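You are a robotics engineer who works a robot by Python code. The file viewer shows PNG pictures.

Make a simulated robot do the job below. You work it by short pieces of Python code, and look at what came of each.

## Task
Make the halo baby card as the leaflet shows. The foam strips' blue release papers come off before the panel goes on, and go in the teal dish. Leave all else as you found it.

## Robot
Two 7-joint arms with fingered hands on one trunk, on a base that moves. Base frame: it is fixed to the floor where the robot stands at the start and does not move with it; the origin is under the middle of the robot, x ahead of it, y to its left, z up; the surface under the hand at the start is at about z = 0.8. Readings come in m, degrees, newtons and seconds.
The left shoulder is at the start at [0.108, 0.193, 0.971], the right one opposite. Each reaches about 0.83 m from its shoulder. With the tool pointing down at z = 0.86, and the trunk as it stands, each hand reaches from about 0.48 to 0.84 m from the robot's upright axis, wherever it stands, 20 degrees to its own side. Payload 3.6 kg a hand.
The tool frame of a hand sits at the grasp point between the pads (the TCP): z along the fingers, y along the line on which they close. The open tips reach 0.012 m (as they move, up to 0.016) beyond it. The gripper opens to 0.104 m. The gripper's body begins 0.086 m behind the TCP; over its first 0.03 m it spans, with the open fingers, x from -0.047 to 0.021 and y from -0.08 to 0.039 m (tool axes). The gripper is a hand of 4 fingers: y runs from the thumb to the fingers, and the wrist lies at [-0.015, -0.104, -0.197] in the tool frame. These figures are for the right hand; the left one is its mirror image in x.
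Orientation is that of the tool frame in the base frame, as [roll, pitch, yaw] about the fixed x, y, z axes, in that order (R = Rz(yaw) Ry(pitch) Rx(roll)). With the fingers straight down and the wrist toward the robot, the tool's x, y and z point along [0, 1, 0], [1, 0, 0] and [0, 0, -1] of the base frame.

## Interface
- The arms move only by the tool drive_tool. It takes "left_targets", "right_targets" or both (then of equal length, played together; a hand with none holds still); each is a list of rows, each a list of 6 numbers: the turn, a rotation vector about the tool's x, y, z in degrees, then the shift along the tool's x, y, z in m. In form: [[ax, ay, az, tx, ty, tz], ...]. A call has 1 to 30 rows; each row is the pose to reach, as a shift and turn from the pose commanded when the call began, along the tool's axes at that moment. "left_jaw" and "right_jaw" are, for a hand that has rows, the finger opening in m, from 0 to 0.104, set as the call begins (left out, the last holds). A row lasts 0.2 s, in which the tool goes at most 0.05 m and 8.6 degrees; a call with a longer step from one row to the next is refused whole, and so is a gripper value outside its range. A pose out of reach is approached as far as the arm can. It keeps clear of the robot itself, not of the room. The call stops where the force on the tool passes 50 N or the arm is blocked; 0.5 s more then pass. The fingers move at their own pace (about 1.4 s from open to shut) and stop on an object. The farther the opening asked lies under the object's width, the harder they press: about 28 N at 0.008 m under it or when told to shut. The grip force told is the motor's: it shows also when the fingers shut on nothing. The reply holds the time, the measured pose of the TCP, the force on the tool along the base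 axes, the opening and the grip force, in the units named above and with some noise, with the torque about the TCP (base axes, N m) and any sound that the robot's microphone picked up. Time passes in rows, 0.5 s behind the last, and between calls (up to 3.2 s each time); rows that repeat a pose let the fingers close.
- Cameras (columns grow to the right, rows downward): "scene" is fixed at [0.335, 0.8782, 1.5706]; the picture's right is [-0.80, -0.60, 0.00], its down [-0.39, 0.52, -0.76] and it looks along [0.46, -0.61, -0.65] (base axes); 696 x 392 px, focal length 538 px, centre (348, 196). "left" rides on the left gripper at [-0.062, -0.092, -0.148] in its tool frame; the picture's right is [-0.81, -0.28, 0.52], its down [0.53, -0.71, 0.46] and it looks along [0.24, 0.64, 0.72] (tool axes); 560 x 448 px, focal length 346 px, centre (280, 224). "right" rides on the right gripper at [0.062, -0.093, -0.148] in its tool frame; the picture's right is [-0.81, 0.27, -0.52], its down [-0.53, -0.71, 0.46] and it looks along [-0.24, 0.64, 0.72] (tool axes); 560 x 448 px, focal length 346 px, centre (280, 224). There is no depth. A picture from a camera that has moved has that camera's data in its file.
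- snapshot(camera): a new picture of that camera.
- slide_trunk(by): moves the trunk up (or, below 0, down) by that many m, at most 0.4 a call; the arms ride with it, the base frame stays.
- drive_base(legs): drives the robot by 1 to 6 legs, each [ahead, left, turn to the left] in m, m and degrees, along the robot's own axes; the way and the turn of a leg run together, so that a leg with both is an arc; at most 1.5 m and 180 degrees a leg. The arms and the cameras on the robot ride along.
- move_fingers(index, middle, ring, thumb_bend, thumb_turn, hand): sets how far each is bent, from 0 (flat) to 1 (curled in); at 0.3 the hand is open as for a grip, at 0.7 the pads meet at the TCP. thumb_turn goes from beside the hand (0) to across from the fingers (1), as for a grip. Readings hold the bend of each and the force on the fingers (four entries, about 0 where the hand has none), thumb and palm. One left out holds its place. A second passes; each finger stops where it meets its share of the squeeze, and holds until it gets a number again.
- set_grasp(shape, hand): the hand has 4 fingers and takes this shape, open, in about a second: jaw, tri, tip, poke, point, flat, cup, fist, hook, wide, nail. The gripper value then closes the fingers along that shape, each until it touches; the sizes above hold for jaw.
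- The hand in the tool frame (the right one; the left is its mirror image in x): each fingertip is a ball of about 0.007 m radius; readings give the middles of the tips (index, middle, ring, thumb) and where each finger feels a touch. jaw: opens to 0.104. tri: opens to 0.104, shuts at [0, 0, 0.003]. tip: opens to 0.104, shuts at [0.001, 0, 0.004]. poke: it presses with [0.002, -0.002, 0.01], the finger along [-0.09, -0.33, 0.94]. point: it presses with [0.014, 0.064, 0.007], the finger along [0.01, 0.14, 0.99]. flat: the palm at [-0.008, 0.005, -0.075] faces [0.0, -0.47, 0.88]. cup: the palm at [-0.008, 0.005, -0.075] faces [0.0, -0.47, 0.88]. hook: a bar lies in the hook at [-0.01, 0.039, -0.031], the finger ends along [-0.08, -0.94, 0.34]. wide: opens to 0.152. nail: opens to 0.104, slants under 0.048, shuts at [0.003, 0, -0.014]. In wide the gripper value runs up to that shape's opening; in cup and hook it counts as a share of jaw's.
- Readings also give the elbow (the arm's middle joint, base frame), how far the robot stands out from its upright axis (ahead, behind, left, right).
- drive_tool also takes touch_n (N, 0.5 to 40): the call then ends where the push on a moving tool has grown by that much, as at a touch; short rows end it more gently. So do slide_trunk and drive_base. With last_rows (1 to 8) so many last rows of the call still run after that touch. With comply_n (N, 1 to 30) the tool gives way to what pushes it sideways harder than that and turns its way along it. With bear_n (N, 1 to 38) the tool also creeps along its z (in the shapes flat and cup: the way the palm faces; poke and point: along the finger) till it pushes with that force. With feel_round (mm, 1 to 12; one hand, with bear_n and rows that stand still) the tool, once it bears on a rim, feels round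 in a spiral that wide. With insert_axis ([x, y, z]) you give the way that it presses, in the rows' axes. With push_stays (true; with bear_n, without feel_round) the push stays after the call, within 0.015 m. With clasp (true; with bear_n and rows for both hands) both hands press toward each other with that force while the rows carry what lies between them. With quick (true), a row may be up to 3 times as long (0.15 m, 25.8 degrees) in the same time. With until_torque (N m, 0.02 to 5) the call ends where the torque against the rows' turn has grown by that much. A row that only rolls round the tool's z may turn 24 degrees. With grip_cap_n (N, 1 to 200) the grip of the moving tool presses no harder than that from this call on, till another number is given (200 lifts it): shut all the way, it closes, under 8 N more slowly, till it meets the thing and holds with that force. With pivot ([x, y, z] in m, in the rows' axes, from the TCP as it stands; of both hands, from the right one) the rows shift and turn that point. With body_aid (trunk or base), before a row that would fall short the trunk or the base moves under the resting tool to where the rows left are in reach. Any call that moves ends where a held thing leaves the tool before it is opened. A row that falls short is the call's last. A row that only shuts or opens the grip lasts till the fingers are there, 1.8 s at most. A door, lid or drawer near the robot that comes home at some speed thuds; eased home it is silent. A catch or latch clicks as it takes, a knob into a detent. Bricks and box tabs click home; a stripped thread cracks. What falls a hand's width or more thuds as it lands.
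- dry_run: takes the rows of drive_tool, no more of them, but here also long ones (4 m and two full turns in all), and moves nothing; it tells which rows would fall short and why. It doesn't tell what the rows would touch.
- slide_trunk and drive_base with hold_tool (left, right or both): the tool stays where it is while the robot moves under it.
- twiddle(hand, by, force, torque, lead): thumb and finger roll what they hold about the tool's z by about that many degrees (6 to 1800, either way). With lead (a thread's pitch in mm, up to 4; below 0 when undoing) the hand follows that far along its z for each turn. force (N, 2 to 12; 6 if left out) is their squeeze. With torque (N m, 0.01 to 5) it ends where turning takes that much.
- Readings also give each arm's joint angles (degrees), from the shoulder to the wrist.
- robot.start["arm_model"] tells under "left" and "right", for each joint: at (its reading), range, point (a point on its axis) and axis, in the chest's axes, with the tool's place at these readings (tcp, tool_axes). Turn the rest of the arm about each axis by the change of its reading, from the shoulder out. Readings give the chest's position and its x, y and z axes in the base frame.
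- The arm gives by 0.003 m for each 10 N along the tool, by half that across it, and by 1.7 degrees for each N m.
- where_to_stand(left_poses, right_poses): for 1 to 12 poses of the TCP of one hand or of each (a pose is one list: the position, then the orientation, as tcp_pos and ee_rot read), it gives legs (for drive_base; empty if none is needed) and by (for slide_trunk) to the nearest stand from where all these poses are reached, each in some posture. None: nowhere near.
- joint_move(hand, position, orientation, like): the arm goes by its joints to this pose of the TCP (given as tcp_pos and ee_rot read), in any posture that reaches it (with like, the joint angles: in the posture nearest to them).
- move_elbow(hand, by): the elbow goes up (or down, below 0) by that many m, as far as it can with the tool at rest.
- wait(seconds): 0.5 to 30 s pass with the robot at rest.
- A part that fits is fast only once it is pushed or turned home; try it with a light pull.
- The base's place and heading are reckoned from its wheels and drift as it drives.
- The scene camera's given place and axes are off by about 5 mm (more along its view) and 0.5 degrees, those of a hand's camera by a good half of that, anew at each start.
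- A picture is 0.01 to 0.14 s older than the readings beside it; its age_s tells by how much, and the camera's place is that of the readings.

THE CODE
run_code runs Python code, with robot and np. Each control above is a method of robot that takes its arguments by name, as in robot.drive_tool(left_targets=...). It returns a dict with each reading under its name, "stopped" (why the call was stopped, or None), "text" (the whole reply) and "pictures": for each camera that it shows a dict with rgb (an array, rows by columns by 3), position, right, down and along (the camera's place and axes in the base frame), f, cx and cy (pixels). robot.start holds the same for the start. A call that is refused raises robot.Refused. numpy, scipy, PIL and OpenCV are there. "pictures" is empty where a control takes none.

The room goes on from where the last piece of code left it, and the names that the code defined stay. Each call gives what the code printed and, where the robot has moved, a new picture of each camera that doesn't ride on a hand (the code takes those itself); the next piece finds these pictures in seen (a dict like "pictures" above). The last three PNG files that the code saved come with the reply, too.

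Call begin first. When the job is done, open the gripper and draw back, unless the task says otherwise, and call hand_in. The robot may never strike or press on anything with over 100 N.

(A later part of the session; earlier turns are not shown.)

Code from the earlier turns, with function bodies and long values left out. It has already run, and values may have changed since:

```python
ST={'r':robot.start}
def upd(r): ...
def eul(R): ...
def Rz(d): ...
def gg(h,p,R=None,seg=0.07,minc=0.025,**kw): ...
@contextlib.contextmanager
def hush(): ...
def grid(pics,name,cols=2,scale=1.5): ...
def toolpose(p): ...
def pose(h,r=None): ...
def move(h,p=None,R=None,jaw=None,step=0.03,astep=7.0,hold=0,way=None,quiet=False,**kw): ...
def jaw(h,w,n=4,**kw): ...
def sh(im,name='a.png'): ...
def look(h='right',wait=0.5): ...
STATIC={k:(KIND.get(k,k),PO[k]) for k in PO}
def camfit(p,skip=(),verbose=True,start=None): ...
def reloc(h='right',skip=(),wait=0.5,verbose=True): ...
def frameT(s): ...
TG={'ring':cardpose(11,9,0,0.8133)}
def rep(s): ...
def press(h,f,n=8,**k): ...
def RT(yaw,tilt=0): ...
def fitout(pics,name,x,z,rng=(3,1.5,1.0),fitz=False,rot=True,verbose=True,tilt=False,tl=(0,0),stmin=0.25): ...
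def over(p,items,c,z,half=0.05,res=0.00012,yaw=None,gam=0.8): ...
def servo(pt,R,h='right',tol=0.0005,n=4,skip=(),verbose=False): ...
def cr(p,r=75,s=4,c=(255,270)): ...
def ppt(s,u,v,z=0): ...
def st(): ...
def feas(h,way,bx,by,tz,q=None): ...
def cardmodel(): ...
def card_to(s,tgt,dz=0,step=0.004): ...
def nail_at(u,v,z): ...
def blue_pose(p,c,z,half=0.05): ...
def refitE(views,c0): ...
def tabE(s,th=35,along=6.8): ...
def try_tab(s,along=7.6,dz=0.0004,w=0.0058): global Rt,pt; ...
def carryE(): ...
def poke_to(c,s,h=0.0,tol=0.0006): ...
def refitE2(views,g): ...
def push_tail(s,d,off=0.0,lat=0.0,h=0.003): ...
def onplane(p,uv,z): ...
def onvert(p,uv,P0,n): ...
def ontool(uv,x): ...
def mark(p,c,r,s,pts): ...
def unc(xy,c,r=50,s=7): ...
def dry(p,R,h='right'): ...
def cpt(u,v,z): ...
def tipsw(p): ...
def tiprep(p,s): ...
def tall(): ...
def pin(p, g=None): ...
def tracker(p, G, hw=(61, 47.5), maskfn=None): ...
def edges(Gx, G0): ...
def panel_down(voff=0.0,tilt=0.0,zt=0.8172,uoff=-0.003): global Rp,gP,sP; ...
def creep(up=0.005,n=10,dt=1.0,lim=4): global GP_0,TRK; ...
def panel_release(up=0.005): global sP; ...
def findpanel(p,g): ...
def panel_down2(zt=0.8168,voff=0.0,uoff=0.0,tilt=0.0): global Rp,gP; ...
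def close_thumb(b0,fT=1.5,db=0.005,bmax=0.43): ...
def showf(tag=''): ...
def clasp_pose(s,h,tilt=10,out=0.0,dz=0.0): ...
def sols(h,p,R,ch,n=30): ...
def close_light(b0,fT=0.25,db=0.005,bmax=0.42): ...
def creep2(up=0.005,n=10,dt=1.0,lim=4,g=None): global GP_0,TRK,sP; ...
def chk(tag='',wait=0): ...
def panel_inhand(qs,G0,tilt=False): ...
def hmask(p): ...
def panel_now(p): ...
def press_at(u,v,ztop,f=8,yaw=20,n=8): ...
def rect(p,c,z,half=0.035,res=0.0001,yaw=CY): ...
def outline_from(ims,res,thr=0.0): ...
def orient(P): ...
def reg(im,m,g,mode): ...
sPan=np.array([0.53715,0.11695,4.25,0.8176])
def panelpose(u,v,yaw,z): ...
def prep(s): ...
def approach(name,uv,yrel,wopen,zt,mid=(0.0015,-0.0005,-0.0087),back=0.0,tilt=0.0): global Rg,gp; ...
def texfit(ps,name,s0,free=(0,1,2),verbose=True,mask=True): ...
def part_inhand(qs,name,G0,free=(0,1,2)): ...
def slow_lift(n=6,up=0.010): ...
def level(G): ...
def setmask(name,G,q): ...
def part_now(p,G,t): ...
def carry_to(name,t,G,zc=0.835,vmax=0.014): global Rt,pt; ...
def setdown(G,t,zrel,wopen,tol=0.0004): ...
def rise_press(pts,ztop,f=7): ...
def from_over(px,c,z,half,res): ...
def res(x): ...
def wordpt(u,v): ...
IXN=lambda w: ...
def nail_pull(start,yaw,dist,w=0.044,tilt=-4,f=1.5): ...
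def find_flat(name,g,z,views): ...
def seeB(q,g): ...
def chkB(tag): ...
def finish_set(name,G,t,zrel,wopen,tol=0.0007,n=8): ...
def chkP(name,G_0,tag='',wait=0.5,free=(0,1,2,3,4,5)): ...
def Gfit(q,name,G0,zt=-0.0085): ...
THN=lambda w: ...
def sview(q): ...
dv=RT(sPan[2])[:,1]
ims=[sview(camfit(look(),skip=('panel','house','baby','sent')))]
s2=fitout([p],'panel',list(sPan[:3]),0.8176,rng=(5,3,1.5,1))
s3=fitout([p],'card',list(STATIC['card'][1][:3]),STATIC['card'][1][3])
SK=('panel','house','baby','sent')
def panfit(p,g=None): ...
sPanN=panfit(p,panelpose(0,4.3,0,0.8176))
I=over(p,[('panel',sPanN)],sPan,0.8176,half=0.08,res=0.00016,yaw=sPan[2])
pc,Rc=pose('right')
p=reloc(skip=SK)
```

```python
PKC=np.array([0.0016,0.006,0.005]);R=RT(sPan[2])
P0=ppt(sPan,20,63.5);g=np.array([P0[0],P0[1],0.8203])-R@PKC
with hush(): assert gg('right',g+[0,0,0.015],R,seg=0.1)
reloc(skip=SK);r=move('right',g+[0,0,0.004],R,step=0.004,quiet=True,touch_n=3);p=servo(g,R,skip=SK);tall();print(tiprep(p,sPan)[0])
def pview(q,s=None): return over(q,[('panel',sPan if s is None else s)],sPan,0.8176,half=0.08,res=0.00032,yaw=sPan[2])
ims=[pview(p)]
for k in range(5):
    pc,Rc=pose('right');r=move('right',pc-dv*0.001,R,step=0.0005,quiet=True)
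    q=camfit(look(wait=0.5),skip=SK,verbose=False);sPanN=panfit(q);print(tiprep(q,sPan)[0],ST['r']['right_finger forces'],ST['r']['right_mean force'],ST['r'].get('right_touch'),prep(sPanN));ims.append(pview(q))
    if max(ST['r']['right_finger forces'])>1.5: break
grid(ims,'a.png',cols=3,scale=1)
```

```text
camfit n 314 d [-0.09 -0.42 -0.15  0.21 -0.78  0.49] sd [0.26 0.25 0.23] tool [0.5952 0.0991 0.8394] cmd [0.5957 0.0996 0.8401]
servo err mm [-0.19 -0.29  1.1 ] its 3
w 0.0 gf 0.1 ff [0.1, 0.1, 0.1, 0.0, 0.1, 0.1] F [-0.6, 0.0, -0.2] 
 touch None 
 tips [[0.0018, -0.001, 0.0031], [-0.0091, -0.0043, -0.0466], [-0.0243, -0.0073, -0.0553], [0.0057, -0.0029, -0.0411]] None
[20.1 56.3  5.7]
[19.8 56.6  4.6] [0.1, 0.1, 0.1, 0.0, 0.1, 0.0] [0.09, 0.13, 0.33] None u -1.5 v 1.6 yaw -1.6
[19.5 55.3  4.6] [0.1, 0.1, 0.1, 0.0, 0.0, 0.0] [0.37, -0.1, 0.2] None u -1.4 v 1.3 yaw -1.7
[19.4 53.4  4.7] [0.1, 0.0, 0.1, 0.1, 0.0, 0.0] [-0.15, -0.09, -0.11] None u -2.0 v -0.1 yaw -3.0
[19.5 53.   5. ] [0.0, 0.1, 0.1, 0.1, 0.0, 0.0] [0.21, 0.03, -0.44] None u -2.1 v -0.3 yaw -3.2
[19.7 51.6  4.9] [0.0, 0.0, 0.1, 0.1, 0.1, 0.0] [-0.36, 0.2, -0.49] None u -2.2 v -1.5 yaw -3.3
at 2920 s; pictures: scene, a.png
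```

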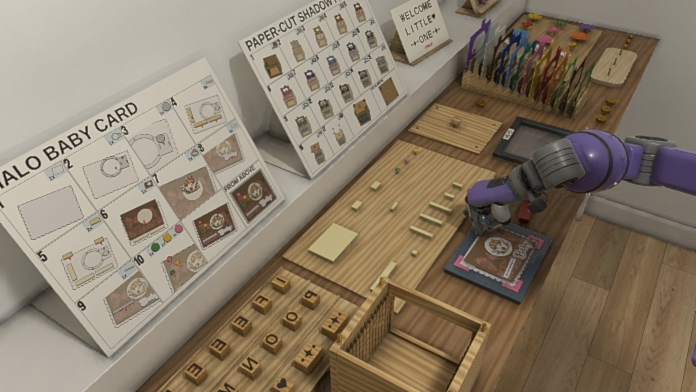

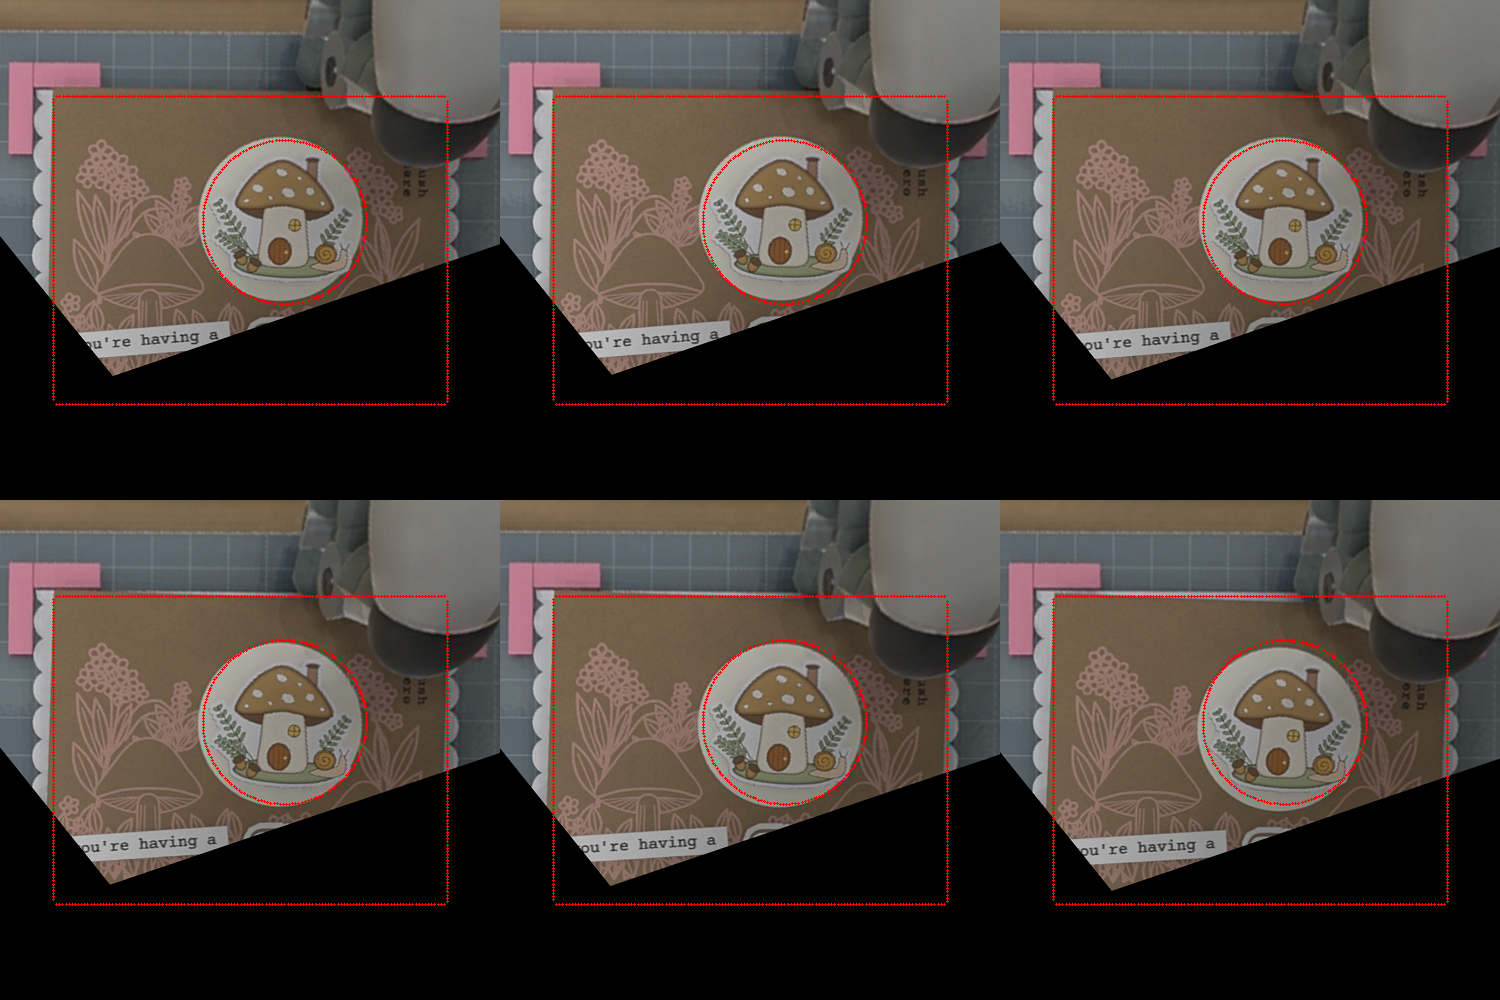

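```python
pc,Rc=pose('right');move('right',pc+dv*0.004,Rc,step=0.002,quiet=True);move('right',pc+dv*0.004+[0,0,0.04],Rc,step=0.01,quiet=True)
upd(robot.set_grasp(shape='tip',hand='right'));jaw('right',0.03,n=8,grip_cap_n=5)
with hush(): assert gg('right',[0.545,0.065,0.87],RT(25),seg=0.1)
p=reloc(skip=SK);tall();sPanN=panfit(p);print(prep(sPanN))
s3=fitout([p],'card',list(STATIC['card'][1][:3]),STATIC['card'][1][3])
def relP(s,base):
    T=np.linalg.inv(frameT(base))@frameT(s);return np.array([T[0,3]*1000,T[1,3]*1000,s[2]-base[2]])
def onP(uvy,base,z): 
    q=ppt(base,uvy[0],uvy[1]);return np.array([q[0],q[1],base[2]+uvy[2],z])
REL={n:relP(STATIC[n][1],sPan) for n in ('house','baby','sent')};print(REL)
for n in ('house','baby'):
    s=texfit([p],n,list(onP(REL[n],sPanN,0.8186)));print(n,relP(s[:4],sPanN).round(1))
s=fitout([p],'sent',list(onP(REL['sent'],sPanN,0.8186)[:3]),0.8186);print('sent',relP(s,sPanN).round(1))
sh(over(p,[('panel',sPanN)],sPan,0.8176,half=0.08,res=0.00016,yaw=sPan[2]))
```

```text
camfit n 819 d [-0.39 -1.08  2.91  1.43 -0.99  0.48] sd [0.2  0.25 0.21] tool [0.5456 0.0648 0.8692] cmd [0.545  0.0656 0.8699]
w 0.0292 gf 0.0 ff [0.1, 0.0, 0.0, 0.0, 0.0, 0.0] F [0.3, 1.2, 0.9] 
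 touch None 
 tips [[-0.0002, 0.0224, 0.0044], [-0.0091, -0.0043, -0.0466], [-0.0243, -0.0073, -0.0553], [-0.0004, -0.0227, 0.0034]] None
u -1.5 v -1.7 yaw -2.1
fit card [0.5368 0.1173 3.6719 0.8122] n 471 med 0.32
{'house': array([10.9782,  8.9247, -0.3267]), 'baby': array([ 27.7496, -32.8605,  28.5466]), 'sent': array([-31.7505, -30.4735,   5.4205])}
tex house [0.5448 0.1075 1.8358 0.8186 0.     0.    ] rms 0.39 n 18736
house [11.2  9.  -0.3]
tex baby [ 0.5037  0.0894 30.6599  0.8186  0.      0.    ] rms 0.25 n 12191
baby [ 27.7 -32.8  28.5]
fit sent [0.5036 0.1486 7.6604 0.8186] n 118 med 0.16
sent [-31.4 -30.6   5.5]
at 2928 s; pictures: scene, a.png
```

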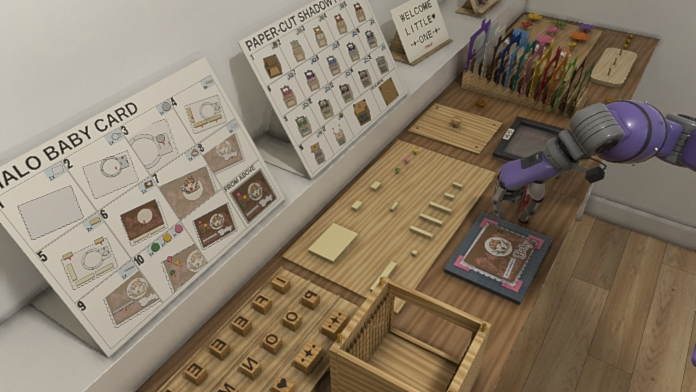

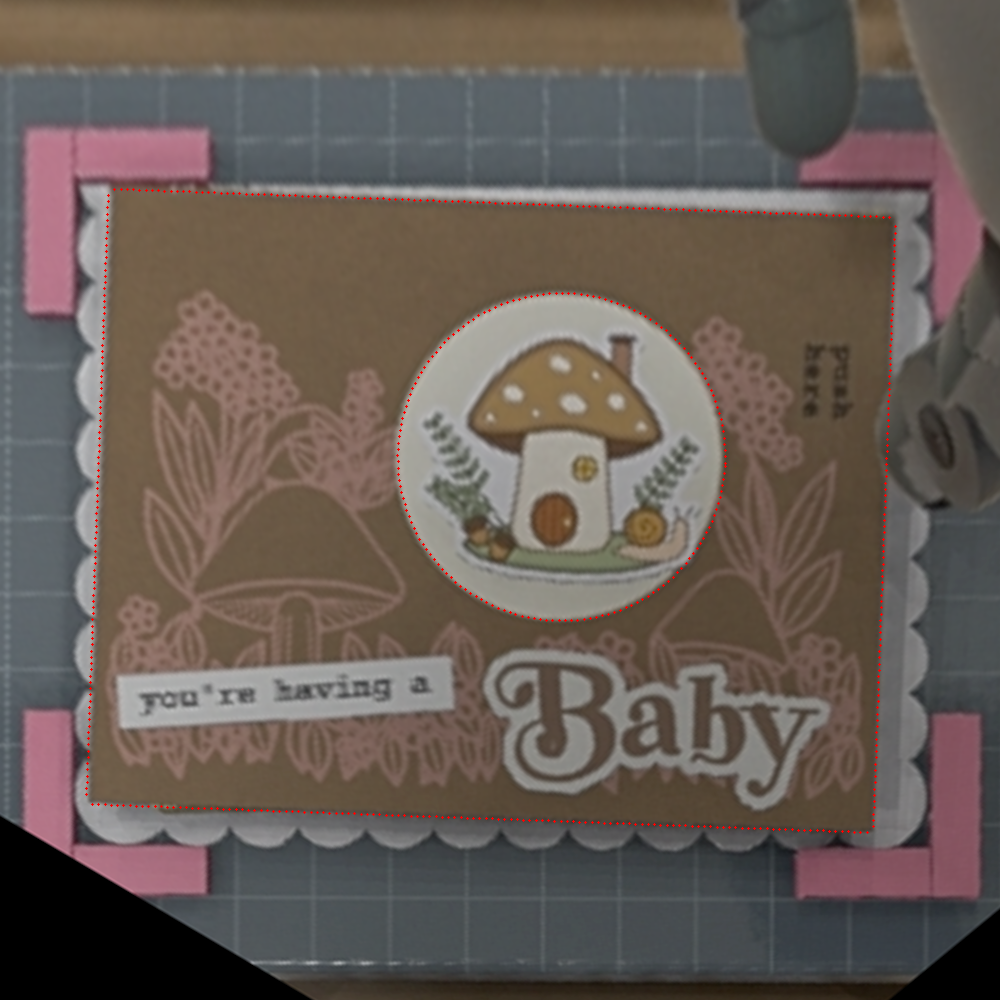

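```python
STATIC['card']=('card',np.array([0.5368,0.1173,3.8,0.8122]))
sPanT=np.array([0.5369,0.1172,3.85,0.8176])
def setP(s):
    global sPanN
    sPanN=np.array(s);STATIC['panel']=('panel',sPanN.copy())
    for n in REL: STATIC[n]=(n,onP(REL[n],sPanN,0.8186))
setP(sPanN);REL['sent']=np.array([-31.5,-30.6,5.5])
R=RT(sPanN[2],1.3);P0=ppt(sPanN,-30,4);g=np.array([P0[0],P0[1],0.8176+0.0072])-R@np.array([0,0,0.004])
with hush(): assert gg('right',g+[0,0,0.015],R,seg=0.1)
reloc(skip=SK);r=move('right',g+[0,0,0.004],R,step=0.004,quiet=True,touch_n=3);tall()
with hush(): press('right',1.6,10)
tall();q=reloc(skip=SK);print(tiprep(q,sPanN)[[0,3]].tolist());s=panfit(q);print(relP(s,sPanT).round(2));sh(pview(q,sPanT))
```

```text
camfit n 585 d [ 0.26 -0.65  1.36  1.32 -1.42  0.59] sd [0.18 0.19 0.23] tool [0.5389 0.1475 0.8434] cmd [0.538  0.1486 0.8433]
w 0.0292 gf 0.1 ff [0.0, 0.1, 0.0, 0.0, 0.1, 0.0] F [-0.9, 0.0, 0.6] 
 touch None 
 tips [[-0.0002, 0.0224, 0.0044], [-0.0091, -0.0043, -0.0466], [-0.0243, -0.0073, -0.0553], [-0.0004, -0.0227, 0.0034]] None
w 0.0298 gf 0.1 ff [0.0, 0.0, 0.0, 0.0, 0.7, 0.0] F [0.6, 1.4, 0.9] 
 touch [None, None, None, [0.0044, -0.0263, 0.0118]] 
 tips [[-0.0002, 0.0224, 0.0044], [-0.0091, -0.0043, -0.0466], [-0.0243, -0.0073, -0.0553], [-0.0004, -0.0227, 0.0034]] None
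camfit n 613 d [-0.01 -0.47  1.81  0.74 -2.81  0.65] sd [0.17 0.18 0.22] tool [0.5384 0.1487 0.8305] cmd [0.5379 0.1494 0.8302]
[[-30.1, 26.7, 9.0], [-29.7, -18.5, 9.1]]
[-1.62 -1.41 -1.77]
at 2934 s; pictures: scene, a.png
```

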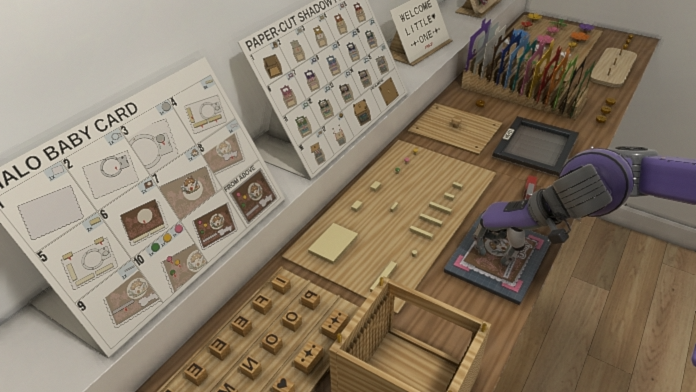

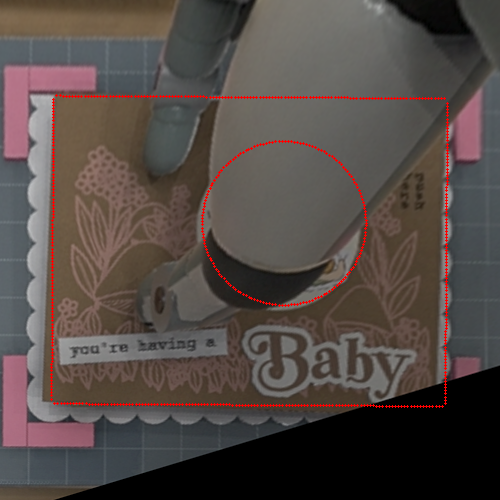

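```python
def drag_to(sC,sT,f=2.5,gain=1.0):
    pc,Rc=pose('right');dy=(sT[2]-sC[2])*gain;Rr=Rz(dy)
    c=np.array([sC[0],sC[1],pc[2]]);t=np.array([sT[0]-sC[0],sT[1]-sC[1],0])*gain
    pn=Rr@(pc-c)+c+t
    r=move('right',pn,Rr@Rc,step=0.0005,astep=0.4,quiet=True,bear_n=f);tall();return r
with hush(): press('right',2.5,8)
tall();q=reloc(skip=SK);s=panfit(q);print(relP(s,sPanT).round(2))
drag_to(s,sPanT);q=reloc(skip=SK);s=panfit(q,s);print(relP(s,sPanT).round(2));sh(pview(q,sPanT))
```

```text
w 0.028 gf 0.0 ff [0.0, 0.0, 0.0, 0.0, 0.9, 0.0] F [0.3, -0.4, 0.2] 
 touch [None, None, None, [0.0044, -0.0261, 0.0124]] 
 tips [[-0.0002, 0.0224, 0.0044], [-0.0091, -0.0043, -0.0466], [-0.0243, -0.0073, -0.0553], [-0.0004, -0.0227, 0.0034]] None
camfit n 619 d [-0.01 -0.53  1.48  0.83 -2.79  0.63] sd [0.17 0.18 0.22] tool [0.5384 0.1488 0.8306] cmd [0.5378 0.1495 0.8303]
[-1.65 -1.53 -1.7 ]
w 0.028 gf 0.2 ff [0.1, 0.1, 0.1, 0.0, 2.8, 0.0] F [0.0, 1.1, 2.6] 
 touch [None, None, None, [0.0052, -0.026, 0.0125]] 
 tips [[-0.0002, 0.0224, 0.0044], [-0.0091, -0.0043, -0.0466], [-0.0243, -0.0073, -0.0553], [0.001, -0.0223, 0.0033]] None
camfit n 598 d [ 1.28 -0.89  1.59  0.74 -0.03 -0.57] sd [0.17 0.18 0.22] tool [0.5394 0.1482 0.8304] cmd [0.5368 0.1472 0.8295]
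[-1.3  -1.42 -1.69]
at 2938 s; pictures: scene, a.png
```

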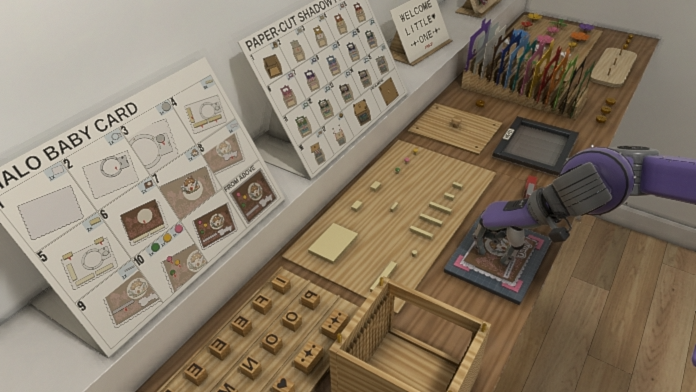

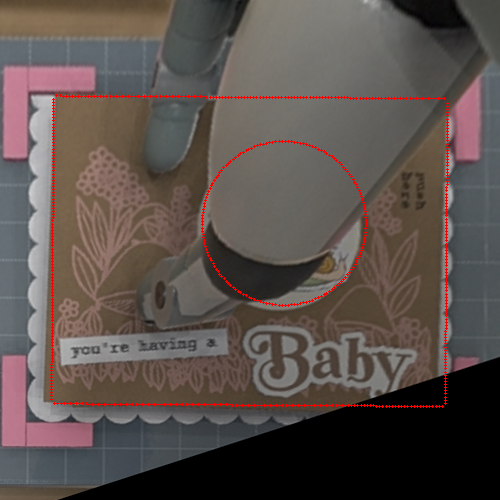

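```python
pc,Rc=pose('right');move('right',pc+[0,0,0.004],Rc,step=0.002,quiet=True);move('right',pc+[0,-0.01,0.03],Rc,step=0.01,quiet=True)
for w in (0.104,0.098,0.094,0.104):
    jaw('right',w,n=8 if w==0.104 else 5,grip_cap_n=200);print(w,ST['r']['right_grip_width'],ST['r']['right_fingertips'])
p=reloc(skip=SK);s=panfit(p);print(relP(s,sPanT).round(2));setP(s);sh(cr(p,r=180,s=2,c=(260,260)))
```

```text
0.104 0.0929 [[0.0004, 0.0581, 0.0017], [-0.0091, -0.0043, -0.0466], [-0.0243, -0.0073, -0.0553], [0.0001, -0.06, 0.0011]]
0.098 0.0958 [[-0.0004, 0.0552, 0.0031], [-0.0091, -0.0043, -0.0466], [-0.0243, -0.0073, -0.0553], [0.0003, -0.0561, 0.002]]
0.094 0.0935 [[-0.0001, 0.0542, 0.0037], [-0.0091, -0.0043, -0.0466], [-0.0243, -0.0073, -0.0553], [0.0005, -0.0547, 0.0039]]
0.104 0.0929 [[0.0001, 0.0578, 0.0022], [-0.0091, -0.0043, -0.0466], [-0.0243, -0.0073, -0.0553], [0.0, -0.0589, 0.0016]]
camfit n 585 d [ 1.27 -0.97  0.28  0.78 -0.3  -1.09] sd [0.2  0.23 0.24] tool [0.5388 0.1371 0.8589] cmd [0.5387 0.138  0.8602]
[-1.22 -1.37 -1.64]
at 2958 s; pictures: scene, a.png
```

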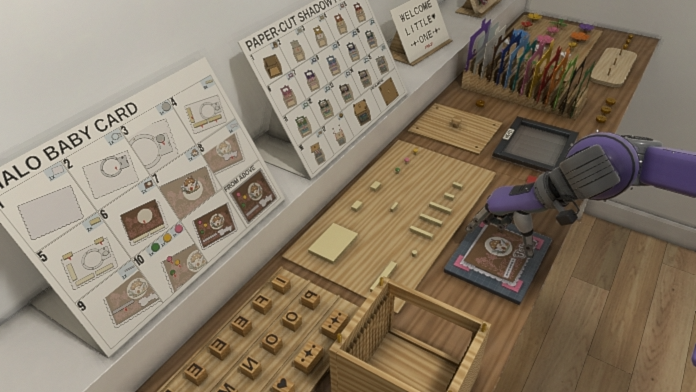

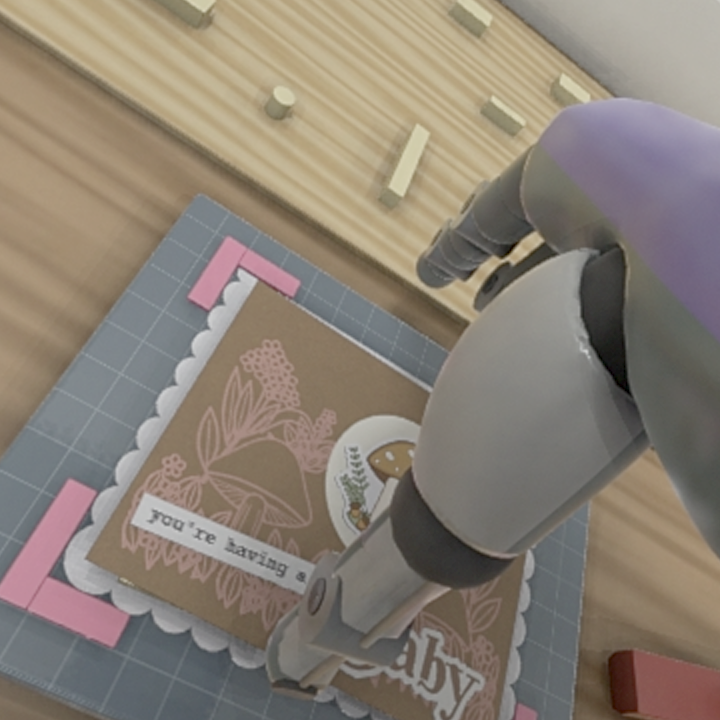

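```python
R=RT(sPanN[2],0.3);P0=ppt(sPanN,-8,0.5);g=np.array([P0[0],P0[1],0.8243])
with hush(): assert gg('right',g+[0,0,0.014],R,seg=0.1)
reloc(skip=SK);r=move('right',g+[0,0,0.006],R,step=0.004,quiet=True,touch_n=3);p=servo(g+[0,0,0.004],R,skip=SK);print(tiprep(p,sPanN)[[0,3]].tolist())
for dz in (0.002,0.001,0):
    r=move('right',g+[0,0,dz],R,quiet=True)
    if max(r['right_finger forces'])>0.5: print('touch',dz);break
tall();p=reloc(skip=SK);print(tiprep(p,sPanN)[[0,3]].tolist())
jaw('right',0.090,n=8,grip_cap_n=1.5);tall();q=reloc(skip=SK);print(tiprep(q,sPanN)[[0,3]].tolist());s=panfit(q);print(relP(s,sPanT).round(2));sh(pview(q,sPanT))
```

```text
camfit n 616 d [ 0.91 -0.89  0.73 -0.01 -1.29  0.36] sd [0.17 0.21 0.22] tool [0.5348 0.1261 0.8391] cmd [0.5356 0.1263 0.8383]
servo err mm [ 0.   -0.45  0.23] its 3
[[-7.5, 58.3, 9.2], [-7.7, -58.4, 8.9]]
w 0.0929 gf 0.2 ff [0.0, 0.0, 0.0, 0.0, 0.0, 0.0] F [0.3, 0.3, -0.7] 
 touch None 
 tips [[0.0001, 0.0578, 0.0022], [-0.0091, -0.0043, -0.0466], [-0.0243, -0.0073, -0.0553], [0.0, -0.0589, 0.0016]] None
camfit n 594 d [ 0.98 -1.2   0.83  1.29 -0.43  0.62] sd [0.15 0.19 0.2 ] tool [0.5363 0.1267 0.824 ] cmd [0.5356 0.1263 0.8243]
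[[-8.4, 59.0, 4.6], [-8.4, -57.7, 4.4]]
w 0.0958 gf 1.6 ff [1.8, 0.1, 0.0, 0.0, 1.6, 0.1] F [-0.2, -0.4, 1.8] 
 touch [[0.0002, 0.0502, 0.0087], None, None, [0.0003, -0.0493, 0.0067]] 
 tips [[-0.0012, 0.054, 0.0044], [-0.0089, -0.0043, -0.0501], [-0.025, -0.0067, -0.056], [0.0001, -0.0553, 0.0028]] None
camfit n 567 d [ 0.78 -1.32  0.9   1.22 -0.35  0.72] sd [0.15 0.19 0.2 ] tool [0.5363 0.1268 0.8247] cmd [0.5363 0.1267 0.824 ]
[[-7.1, 55.2, 3.2], [-8.6, -54.1, 3.9]]
[-1.04 -0.22 -1.81]
at 2976 s; pictures: scene, a.png
```

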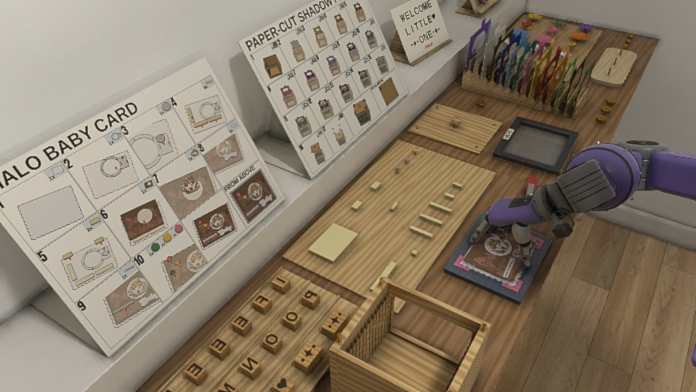

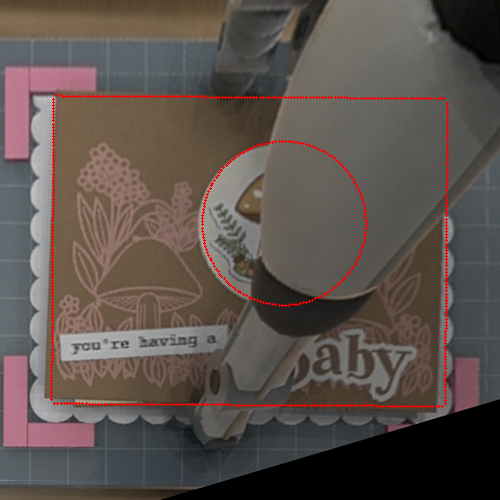

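```python
for k in range(5):
    pc,Rc=pose('right');dy=0.8*(sPanT[2]-s[2]);Rr=Rz(dy);c=np.array([s[0],s[1],pc[2]]);t=0.8*np.array([sPanT[0]-s[0],sPanT[1]-s[1],0])
    pn=Rr@(pc-c)+c+t;pn[2]=pc[2]+(0.0003 if k==0 else 0)
    r=move('right',pn,Rr@Rc,step=0.0006,astep=0.5,quiet=True)
    q=reloc(skip=SK,verbose=False);s=panfit(q,s);e=relP(s,sPanT);print(e.round(2),st(),ST['r']['right_mean force'],toolpose(q)[0][2])
    if np.abs(e[:2]).max()<0.35 and abs(e[2])<0.3: break
s3=fitout([q],'card',list(STATIC['card'][1][:3]),STATIC['card'][1][3]);sh(pview(q,sPanT))
```

```text
[-0.93 -0.25 -1.7 ] (0.096, 1.7, 1.5, 1.4) [0.07, 0.11, 1.53] 0.8251560974860912
[-0.83 -0.46 -1.52] (0.096, 1.4, 2.4, 1.5) [0.79, -0.06, 2.29] 0.8246225764975471
[-0.85 -0.5  -1.44] (0.096, 1.9, 2.3, 1.7) [-0.04, -0.31, 2.09] 0.8248602219247639
[-0.85 -0.53 -1.25] (0.0959, 1.4, 2.3, 1.8) [0.22, 0.24, 2.4] 0.8252147298836421
[-0.85 -0.67 -1.06] (0.0958, 1.1, 1.6, 1.5) [0.81, -0.48, 1.59] 0.8257042704599443
fit card [0.5368 0.1172 3.9142 0.8122] n 316 med 0.25
at 2983 s; pictures: scene, a.png
```

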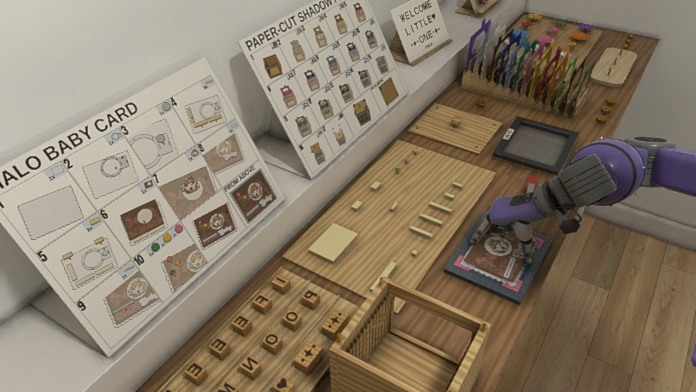

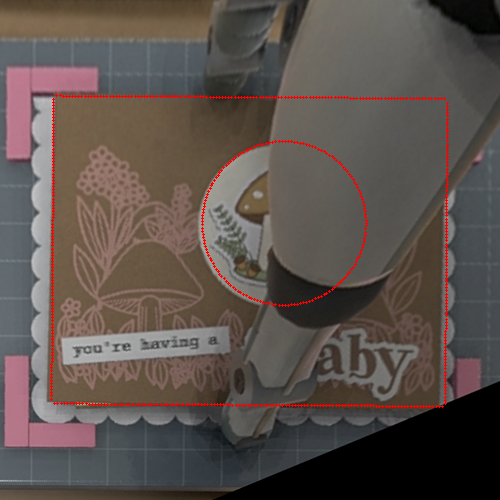

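```python
tall();print(tiprep(q,s)[[0,3]].tolist(),eul(toolpose(q)[1]),toolpose(q)[0],ST['r']['right_touch'])
sh(cr(q,r=200,s=2.5,c=(240,240)))
```

```text
w 0.0958 gf 1.1 ff [1.6, 0.0, 0.0, 0.1, 1.5, 0.0] F [0.2, 0.6, 1.9] 
 touch [[0.0011, 0.0507, 0.0091], None, None, [-0.0005, -0.0493, 0.008]] 
 tips [[-0.0003, 0.0537, 0.004], [-0.0089, -0.0043, -0.0501], [-0.0251, -0.0062, -0.0577], [0.0001, -0.0553, 0.0028]] None
[[-9.8, 53.7, 4.5], [-0.1, -54.8, 4.9]] [179.5825  -0.1118  98.0878] [0.5362 0.1232 0.8257] [[0.0011, 0.0507, 0.0091], None, None, [-0.0005, -0.0493, 0.008]]
Traceback (most recent call last):
  File "code345", line 2, in <module>
    sh(cr(q,r=200,s=2.5,c=(240,240)))
       ~~^^^^^^^^^^^^^^^^^^^^^^^^^^^
  File "code83", line 3, in cr
    im=crop(p,c,r,s);return np.clip(255*(im/255.)**0.6,0,255).astype(np.uint8)
  File "code25", line 24, in crop
    im=cv2.warpAffine(p['rgb'],M,(2*r*s,2*r*s),flags=cv2.INTER_CUBIC)
cv2.error: OpenCV(4.12.0) :-1: error: (-5:Bad argument) in function 'warpAffine'
> Overload resolution failed:
>  - Can't parse 'dsize'. Sequence item with index 0 has a wrong type
>  - Can't parse 'dsize'. Sequence item with index 0 has a wrong type
at 2983 s; pictures: none, as the robot has not moved
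```

```python
jaw('right',0.104,n=5,grip_cap_n=200)
pc,Rc=pose('right');move('right',pc+[0,0,0.012],Rc,step=0.003,quiet=True)
q=reloc(skip=SK);s=panfit(q,s);print(relP(s,sPanT).round(2));setP(s)
R=RT(sPanT[2],0.3);P0=ppt(sPanN,34,0.0);g=np.array([P0[0],P0[1],0.8238])
with hush(): assert gg('right',g+[0,0,0.012],R,seg=0.1)
reloc(skip=SK);p=servo(g+[0,0,0.005],R,skip=SK);print(tiprep(p,sPanN)[[0,3]].tolist())
for dz in (0.003,0.001,0):
    r=move('right',g+[0,0,dz],R,quiet=True)
    if max(r['right_finger forces'])>0.5: print('touch',dz);break
for k in range(10):
    q=reloc(skip=SK,verbose=False);s=panfit(q,s);e=relP(s,sPanT);print(e.round(2),st(),tiprep(q,sPanT)[[0,3]].tolist())
    if e[1]+np.radians(e[2])*45>-0.35 or max(ST['r']['right_finger forces'])>1.0: break
    pc,Rc=pose('right');move('right',np.r_[(pc+dv*0.0008)[:2],g[2]],R,step=0.0004,quiet=True)
sh(pview(q,sPanT))
```

```text
camfit n 603 d [ 1.26 -0.79 -0.08  0.58 -0.94 -0.65] sd [0.17 0.22 0.22] tool [0.5374 0.1231 0.8365] cmd [0.5362 0.1232 0.8377]
[-0.64 -1.43 -0.61]
camfit n 640 d [ 0.92 -0.66 -0.28  1.84  0.32  0.72] sd [0.16 0.21 0.24] tool [0.5375 0.0843 0.8353] cmd [0.537  0.0841 0.8357]
servo err mm [-0.37 -0.09  0.15] its 3
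[[32.6, 56.9, 9.4], [34.2, -59.6, 8.9]]
[-0.54 -1.28 -0.46] (0.1034, 0.0, 0.0, 0.1) [[33.1, 56.4, 4.1], [33.4, -60.1, 3.9]]
[-0.58 -1.24 -0.42] (0.1034, 0.1, 0.1, 0.0) [[33.0, 56.2, 3.9], [33.3, -60.3, 4.4]]
[-0.58 -1.23 -0.42] (0.1034, 0.0, 0.0, 0.0) [[33.0, 56.3, 4.0], [33.3, -60.2, 4.4]]
[-0.54 -1.23 -0.46] (0.1034, 0.0, 0.1, 0.0) [[32.8, 57.6, 3.4], [33.7, -58.9, 2.9]]
[-0.6  -1.25 -0.41] (0.1034, 0.1, 0.1, 0.0) [[33.2, 58.9, 4.9], [34.2, -57.6, 4.5]]
[-0.79 -1.02 -0.24] (0.1034, 0.1, 0.0, 0.0) [[32.7, 59.6, 4.8], [33.5, -57.8, 4.4]]
[-2.08 -0.18  1.34] (0.1035, 0.1, 0.1, 0.0) [[33.0, 60.6, 3.5], [33.3, -56.8, 3.8]]
at 3002 s; pictures: scene, a.png
```

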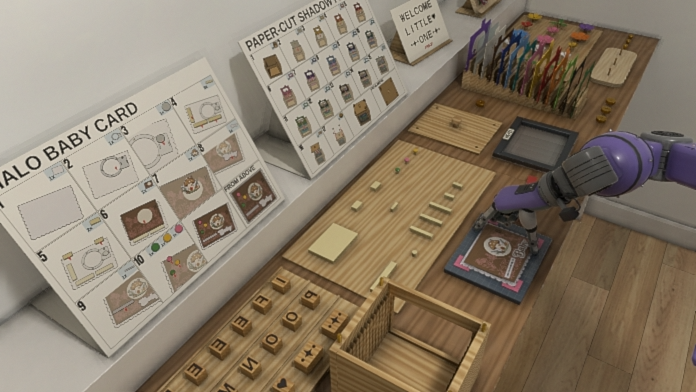

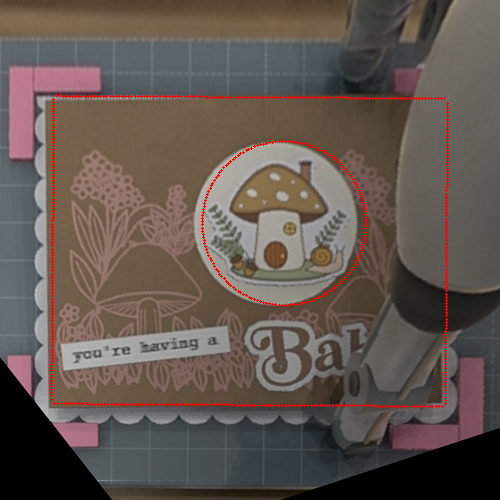

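```python
pc,Rc=pose('right');move('right',pc-dv*0.002,Rc,step=0.001,quiet=True);move('right',pc-dv*0.002+[0,0,0.02],Rc,step=0.004,quiet=True)
jaw('right',0.026,n=10,grip_cap_n=200);tall();q=reloc(skip=SK);s=panfit(q,s);print(relP(s,sPanT).round(2));setP(s)
du=-RT(sPanT[2])[:,0]
R=RT(sPanT[2],0.8);P0=ppt(sPanT,-75,0.0);g=np.array([P0[0],P0[1],0.8255])
with hush(): assert gg('right',g+[0,0,0.015],R,seg=0.1)
reloc(skip=SK);p=servo(g+[0,0,0.005],R,skip=SK);print(tiprep(p,sPanT)[[0,3]].tolist())
for dz in (0.003,0.001,0):
    r=move('right',g+[0,0,dz],R,quiet=True)
    if max(r['right_finger forces'])>0.5: print('touch',dz);break
q=reloc(skip=SK);s=panfit(q,s);print(relP(s,sPanT).round(2),tiprep(q,sPanT)[[0,3]].tolist());sh(cr(q,r=160,s=3,c=(280,280)))
```

```text
w 0.0266 gf 0.0 ff [0.1, 0.1, 0.0, 0.0, 0.0, 0.0] F [0.0, 0.5, -0.3] 
 touch None 
 tips [[0.0012, 0.0202, 0.0032], [-0.0092, -0.0041, -0.0472], [-0.0255, -0.0067, -0.0559], [0.0002, -0.0209, 0.003]] None
camfit n 687 d [ 0.04 -0.21  0.64  0.41 -0.67  0.34] sd [0.17 0.22 0.21] tool [0.5405 0.0836 0.844 ] cmd [0.5405 0.0835 0.8435]
[-1.99 -0.29  1.1 ]
camfit n 346 d [ 1.03 -0.25  0.43  0.65 -1.05  0.13] sd [0.21 0.23 0.3 ] tool [0.5327 0.1915 0.8409] cmd [0.5317 0.1926 0.8404]
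servo err mm [-0.38  0.56 -0.36] its 3
[[-76.8, 19.9, 9.5], [-75.8, -21.2, 9.4]]
camfit n 272 d [ 0.39 -0.32  0.26  0.87 -1.25  1.04] sd [0.19 0.23 0.29] tool [0.5327 0.1914 0.8256] cmd [0.5319 0.192  0.8255]
[-2.64 -0.24  1.25] [[-75.5, 21.1, 5.2], [-74.5, -20.0, 4.5]]
at 3017 s; pictures: scene, a.png
```

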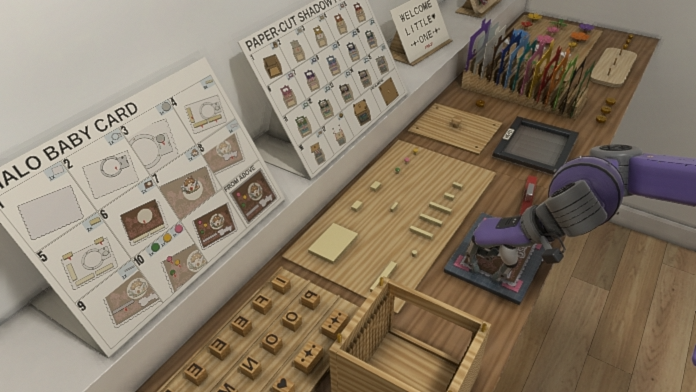

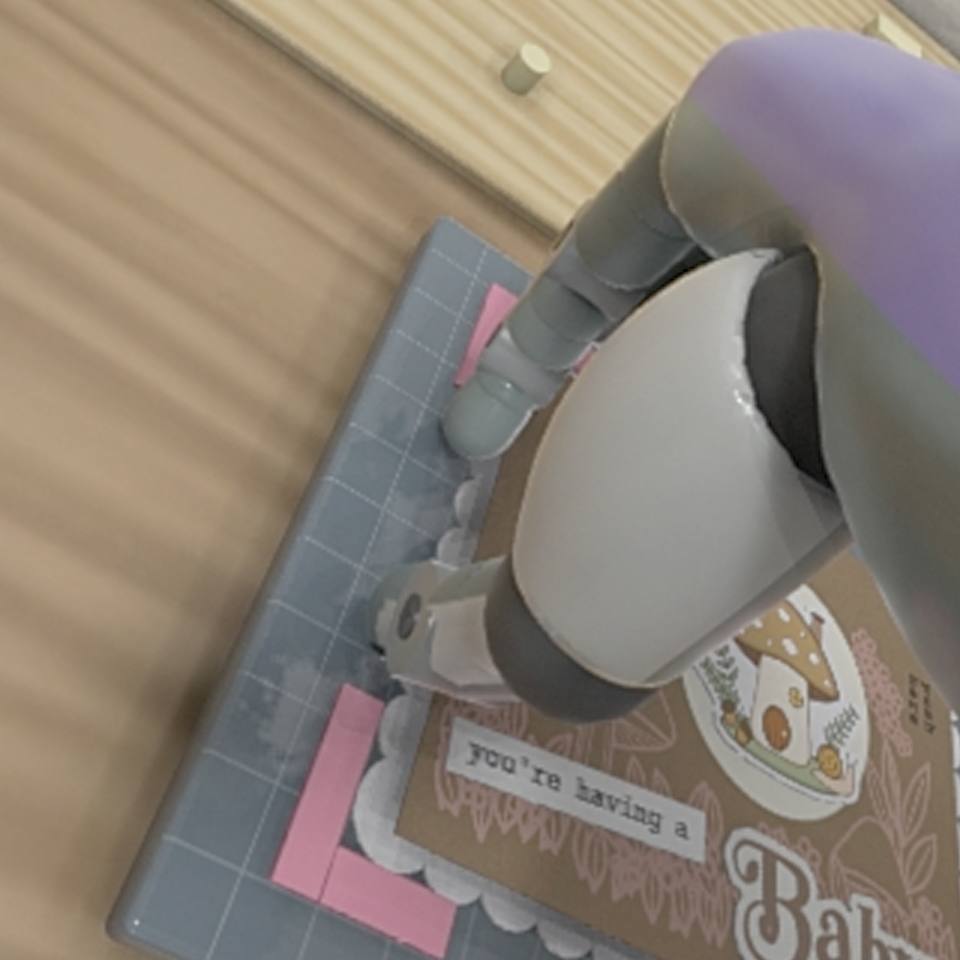

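```python
R=RT(sPanT[2]-2.0,0.0);e0=relP(s,sPanT)
pc,Rc=pose('right');move('right',np.r_[(pc+du*0.002)[:2],g[2]],R,step=0.001,astep=1,quiet=True)
for k in range(14):
    q=reloc(skip=SK,verbose=False);s=panfit(q,s);e=relP(s,sPanT);print(e.round(2),st(),tiprep(q,sPanT)[[0,3]].tolist())
    if e[0]>-0.95 or max(ST['r']['right_finger forces'])>1.0: break
    pc,Rc=pose('right');move('right',np.r_[(pc+du*0.0006)[:2],g[2]],R,step=0.0003,quiet=True)
pc,Rc=pose('right');move('right',pc-du*0.002+[0,0,0.001],Rc,step=0.001,quiet=True);move('right',pc-du*0.003+[0,0,0.025],Rc,step=0.004,quiet=True)
with hush(): assert gg('right',[0.545,0.065,0.87],RT(25),seg=0.1)
p=reloc(skip=SK);s=panfit(p,s);print(relP(s,sPanT).round(2));setP(s)
s3=fitout([p],'card',list(STATIC['card'][1][:3]),STATIC['card'][1][3]);print(relP(s,s3).round(2))
sh(over(p,[('panel',sPanT)],sPan,0.8176,half=0.08,res=0.00016,yaw=sPan[2]))
```

```text
[-2.56 -0.24  1.02] (0.0266, 0.1, 0.0, 0.0) [[-72.9, 20.9, 4.6], [-73.1, -20.3, 4.8]]
[-2.22 -0.18  1.01] (0.0266, 0.1, 0.1, 0.0) [[-72.8, 20.8, 4.8], [-73.3, -20.3, 5.0]]
[-1.47 -0.48  0.38] (0.0266, 0.0, 0.1, 0.0) [[-71.3, 20.5, 4.6], [-71.9, -20.6, 4.7]]
[-1.46 -0.48  0.4 ] (0.0266, 0.0, 0.0, 0.0) [[-71.3, 20.5, 4.6], [-71.8, -20.6, 4.7]]
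[-0.62 -0.49  0.34] (0.0266, 0.1, 0.0, 0.0) [[-71.0, 20.7, 6.2], [-71.3, -20.4, 6.6]]
camfit n 791 d [-1.33 -0.28  0.8   1.12 -0.36 -0.72] sd [0.19 0.25 0.22] tool [0.5453 0.0652 0.8687] cmd [0.5446 0.0652 0.8693]
[-0.03 -0.69  0.01]
fit card [0.5369 0.1172 3.9632 0.8122] n 445 med 0.41
[-0.06 -0.74 -0.11]
at 3028 s; pictures: scene, a.png
```

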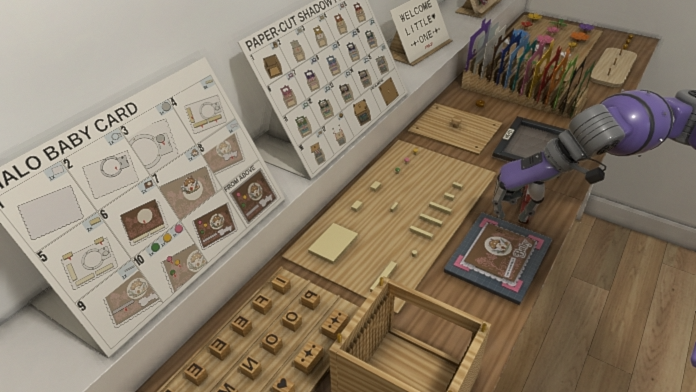

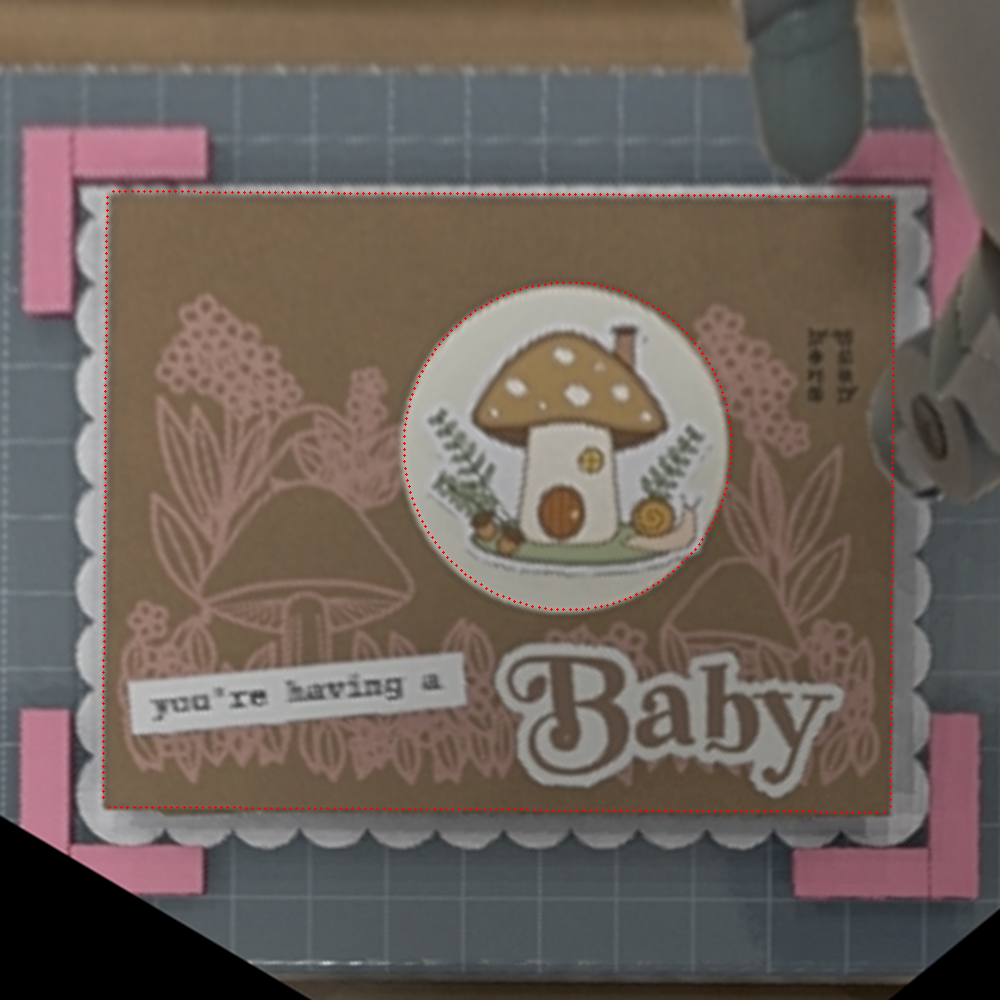

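```python
for n in 'ABCDE': print(n,rep(TG[n]))
jaw('right',0.0,n=8,grip_cap_n=5);reloc(skip=SK,verbose=False)
for u,v in [(-55,0),(-46,42),(49,42),(28,-44.5),(-30,-44)]:
    press_at(u,v,0.8176,f=15,yaw=15,n=12)
pc,Rc=pose('right');move('right',pc+[0,0,0.02],Rc,step=0.01,quiet=True)
with hush(): assert gg('right',[0.545,0.065,0.87],RT(25),seg=0.1)
p=reloc(skip=SK);s=panfit(p);print(relP(s,sPanT).round(2));setP(s)
s4=fitout([p],'panel',list(s[:3]),0.8176,fitz=True)
sh(over(p,[('panel',sPanT)],sPan,0.8176,half=0.08,res=0.00016,yaw=sPan[2]))
```

```text
A u -29.7 v -39.8 yaw 90.0
B u 30.3 v -39.8 yaw 90.0
C u -55.1 v 0.3 yaw 0.0
D u -45.8 v 41.7 yaw -90.0
E u 49.2 v 41.7 yaw -90.0
(-55, 0) z 0.8287 F [-0.6, -0.5, 15.0] [-0.97, -1.11, 13.57] None []
(-46, 42) z 0.8277 F [0.0, -1.4, 14.7] [-1.02, -0.29, 13.57] None []
(49, 42) z 0.8279 F [-0.5, -0.9, 16.2] [-1.34, -1.0, 13.34] None []
(28, -44.5) z 0.8282 F [-0.1, 0.3, 16.1] [0.42, 0.34, 13.98] None []
(-30, -44) z 0.8282 F [-0.8, -1.5, 14.5] [-0.02, -1.19, 13.63] None []
camfit n 784 d [-0.86 -1.13  1.09  1.85 -0.59 -0.35] sd [0.19 0.24 0.22] tool [0.5459 0.0654 0.8696] cmd [0.5449 0.0652 0.87  ]
[-0.42 -0.52 -0.01]
fit panel [0.5364 0.1176 3.8246 0.8176] n 524 med 0.32
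at 3063 s; pictures: scene, a.png
```

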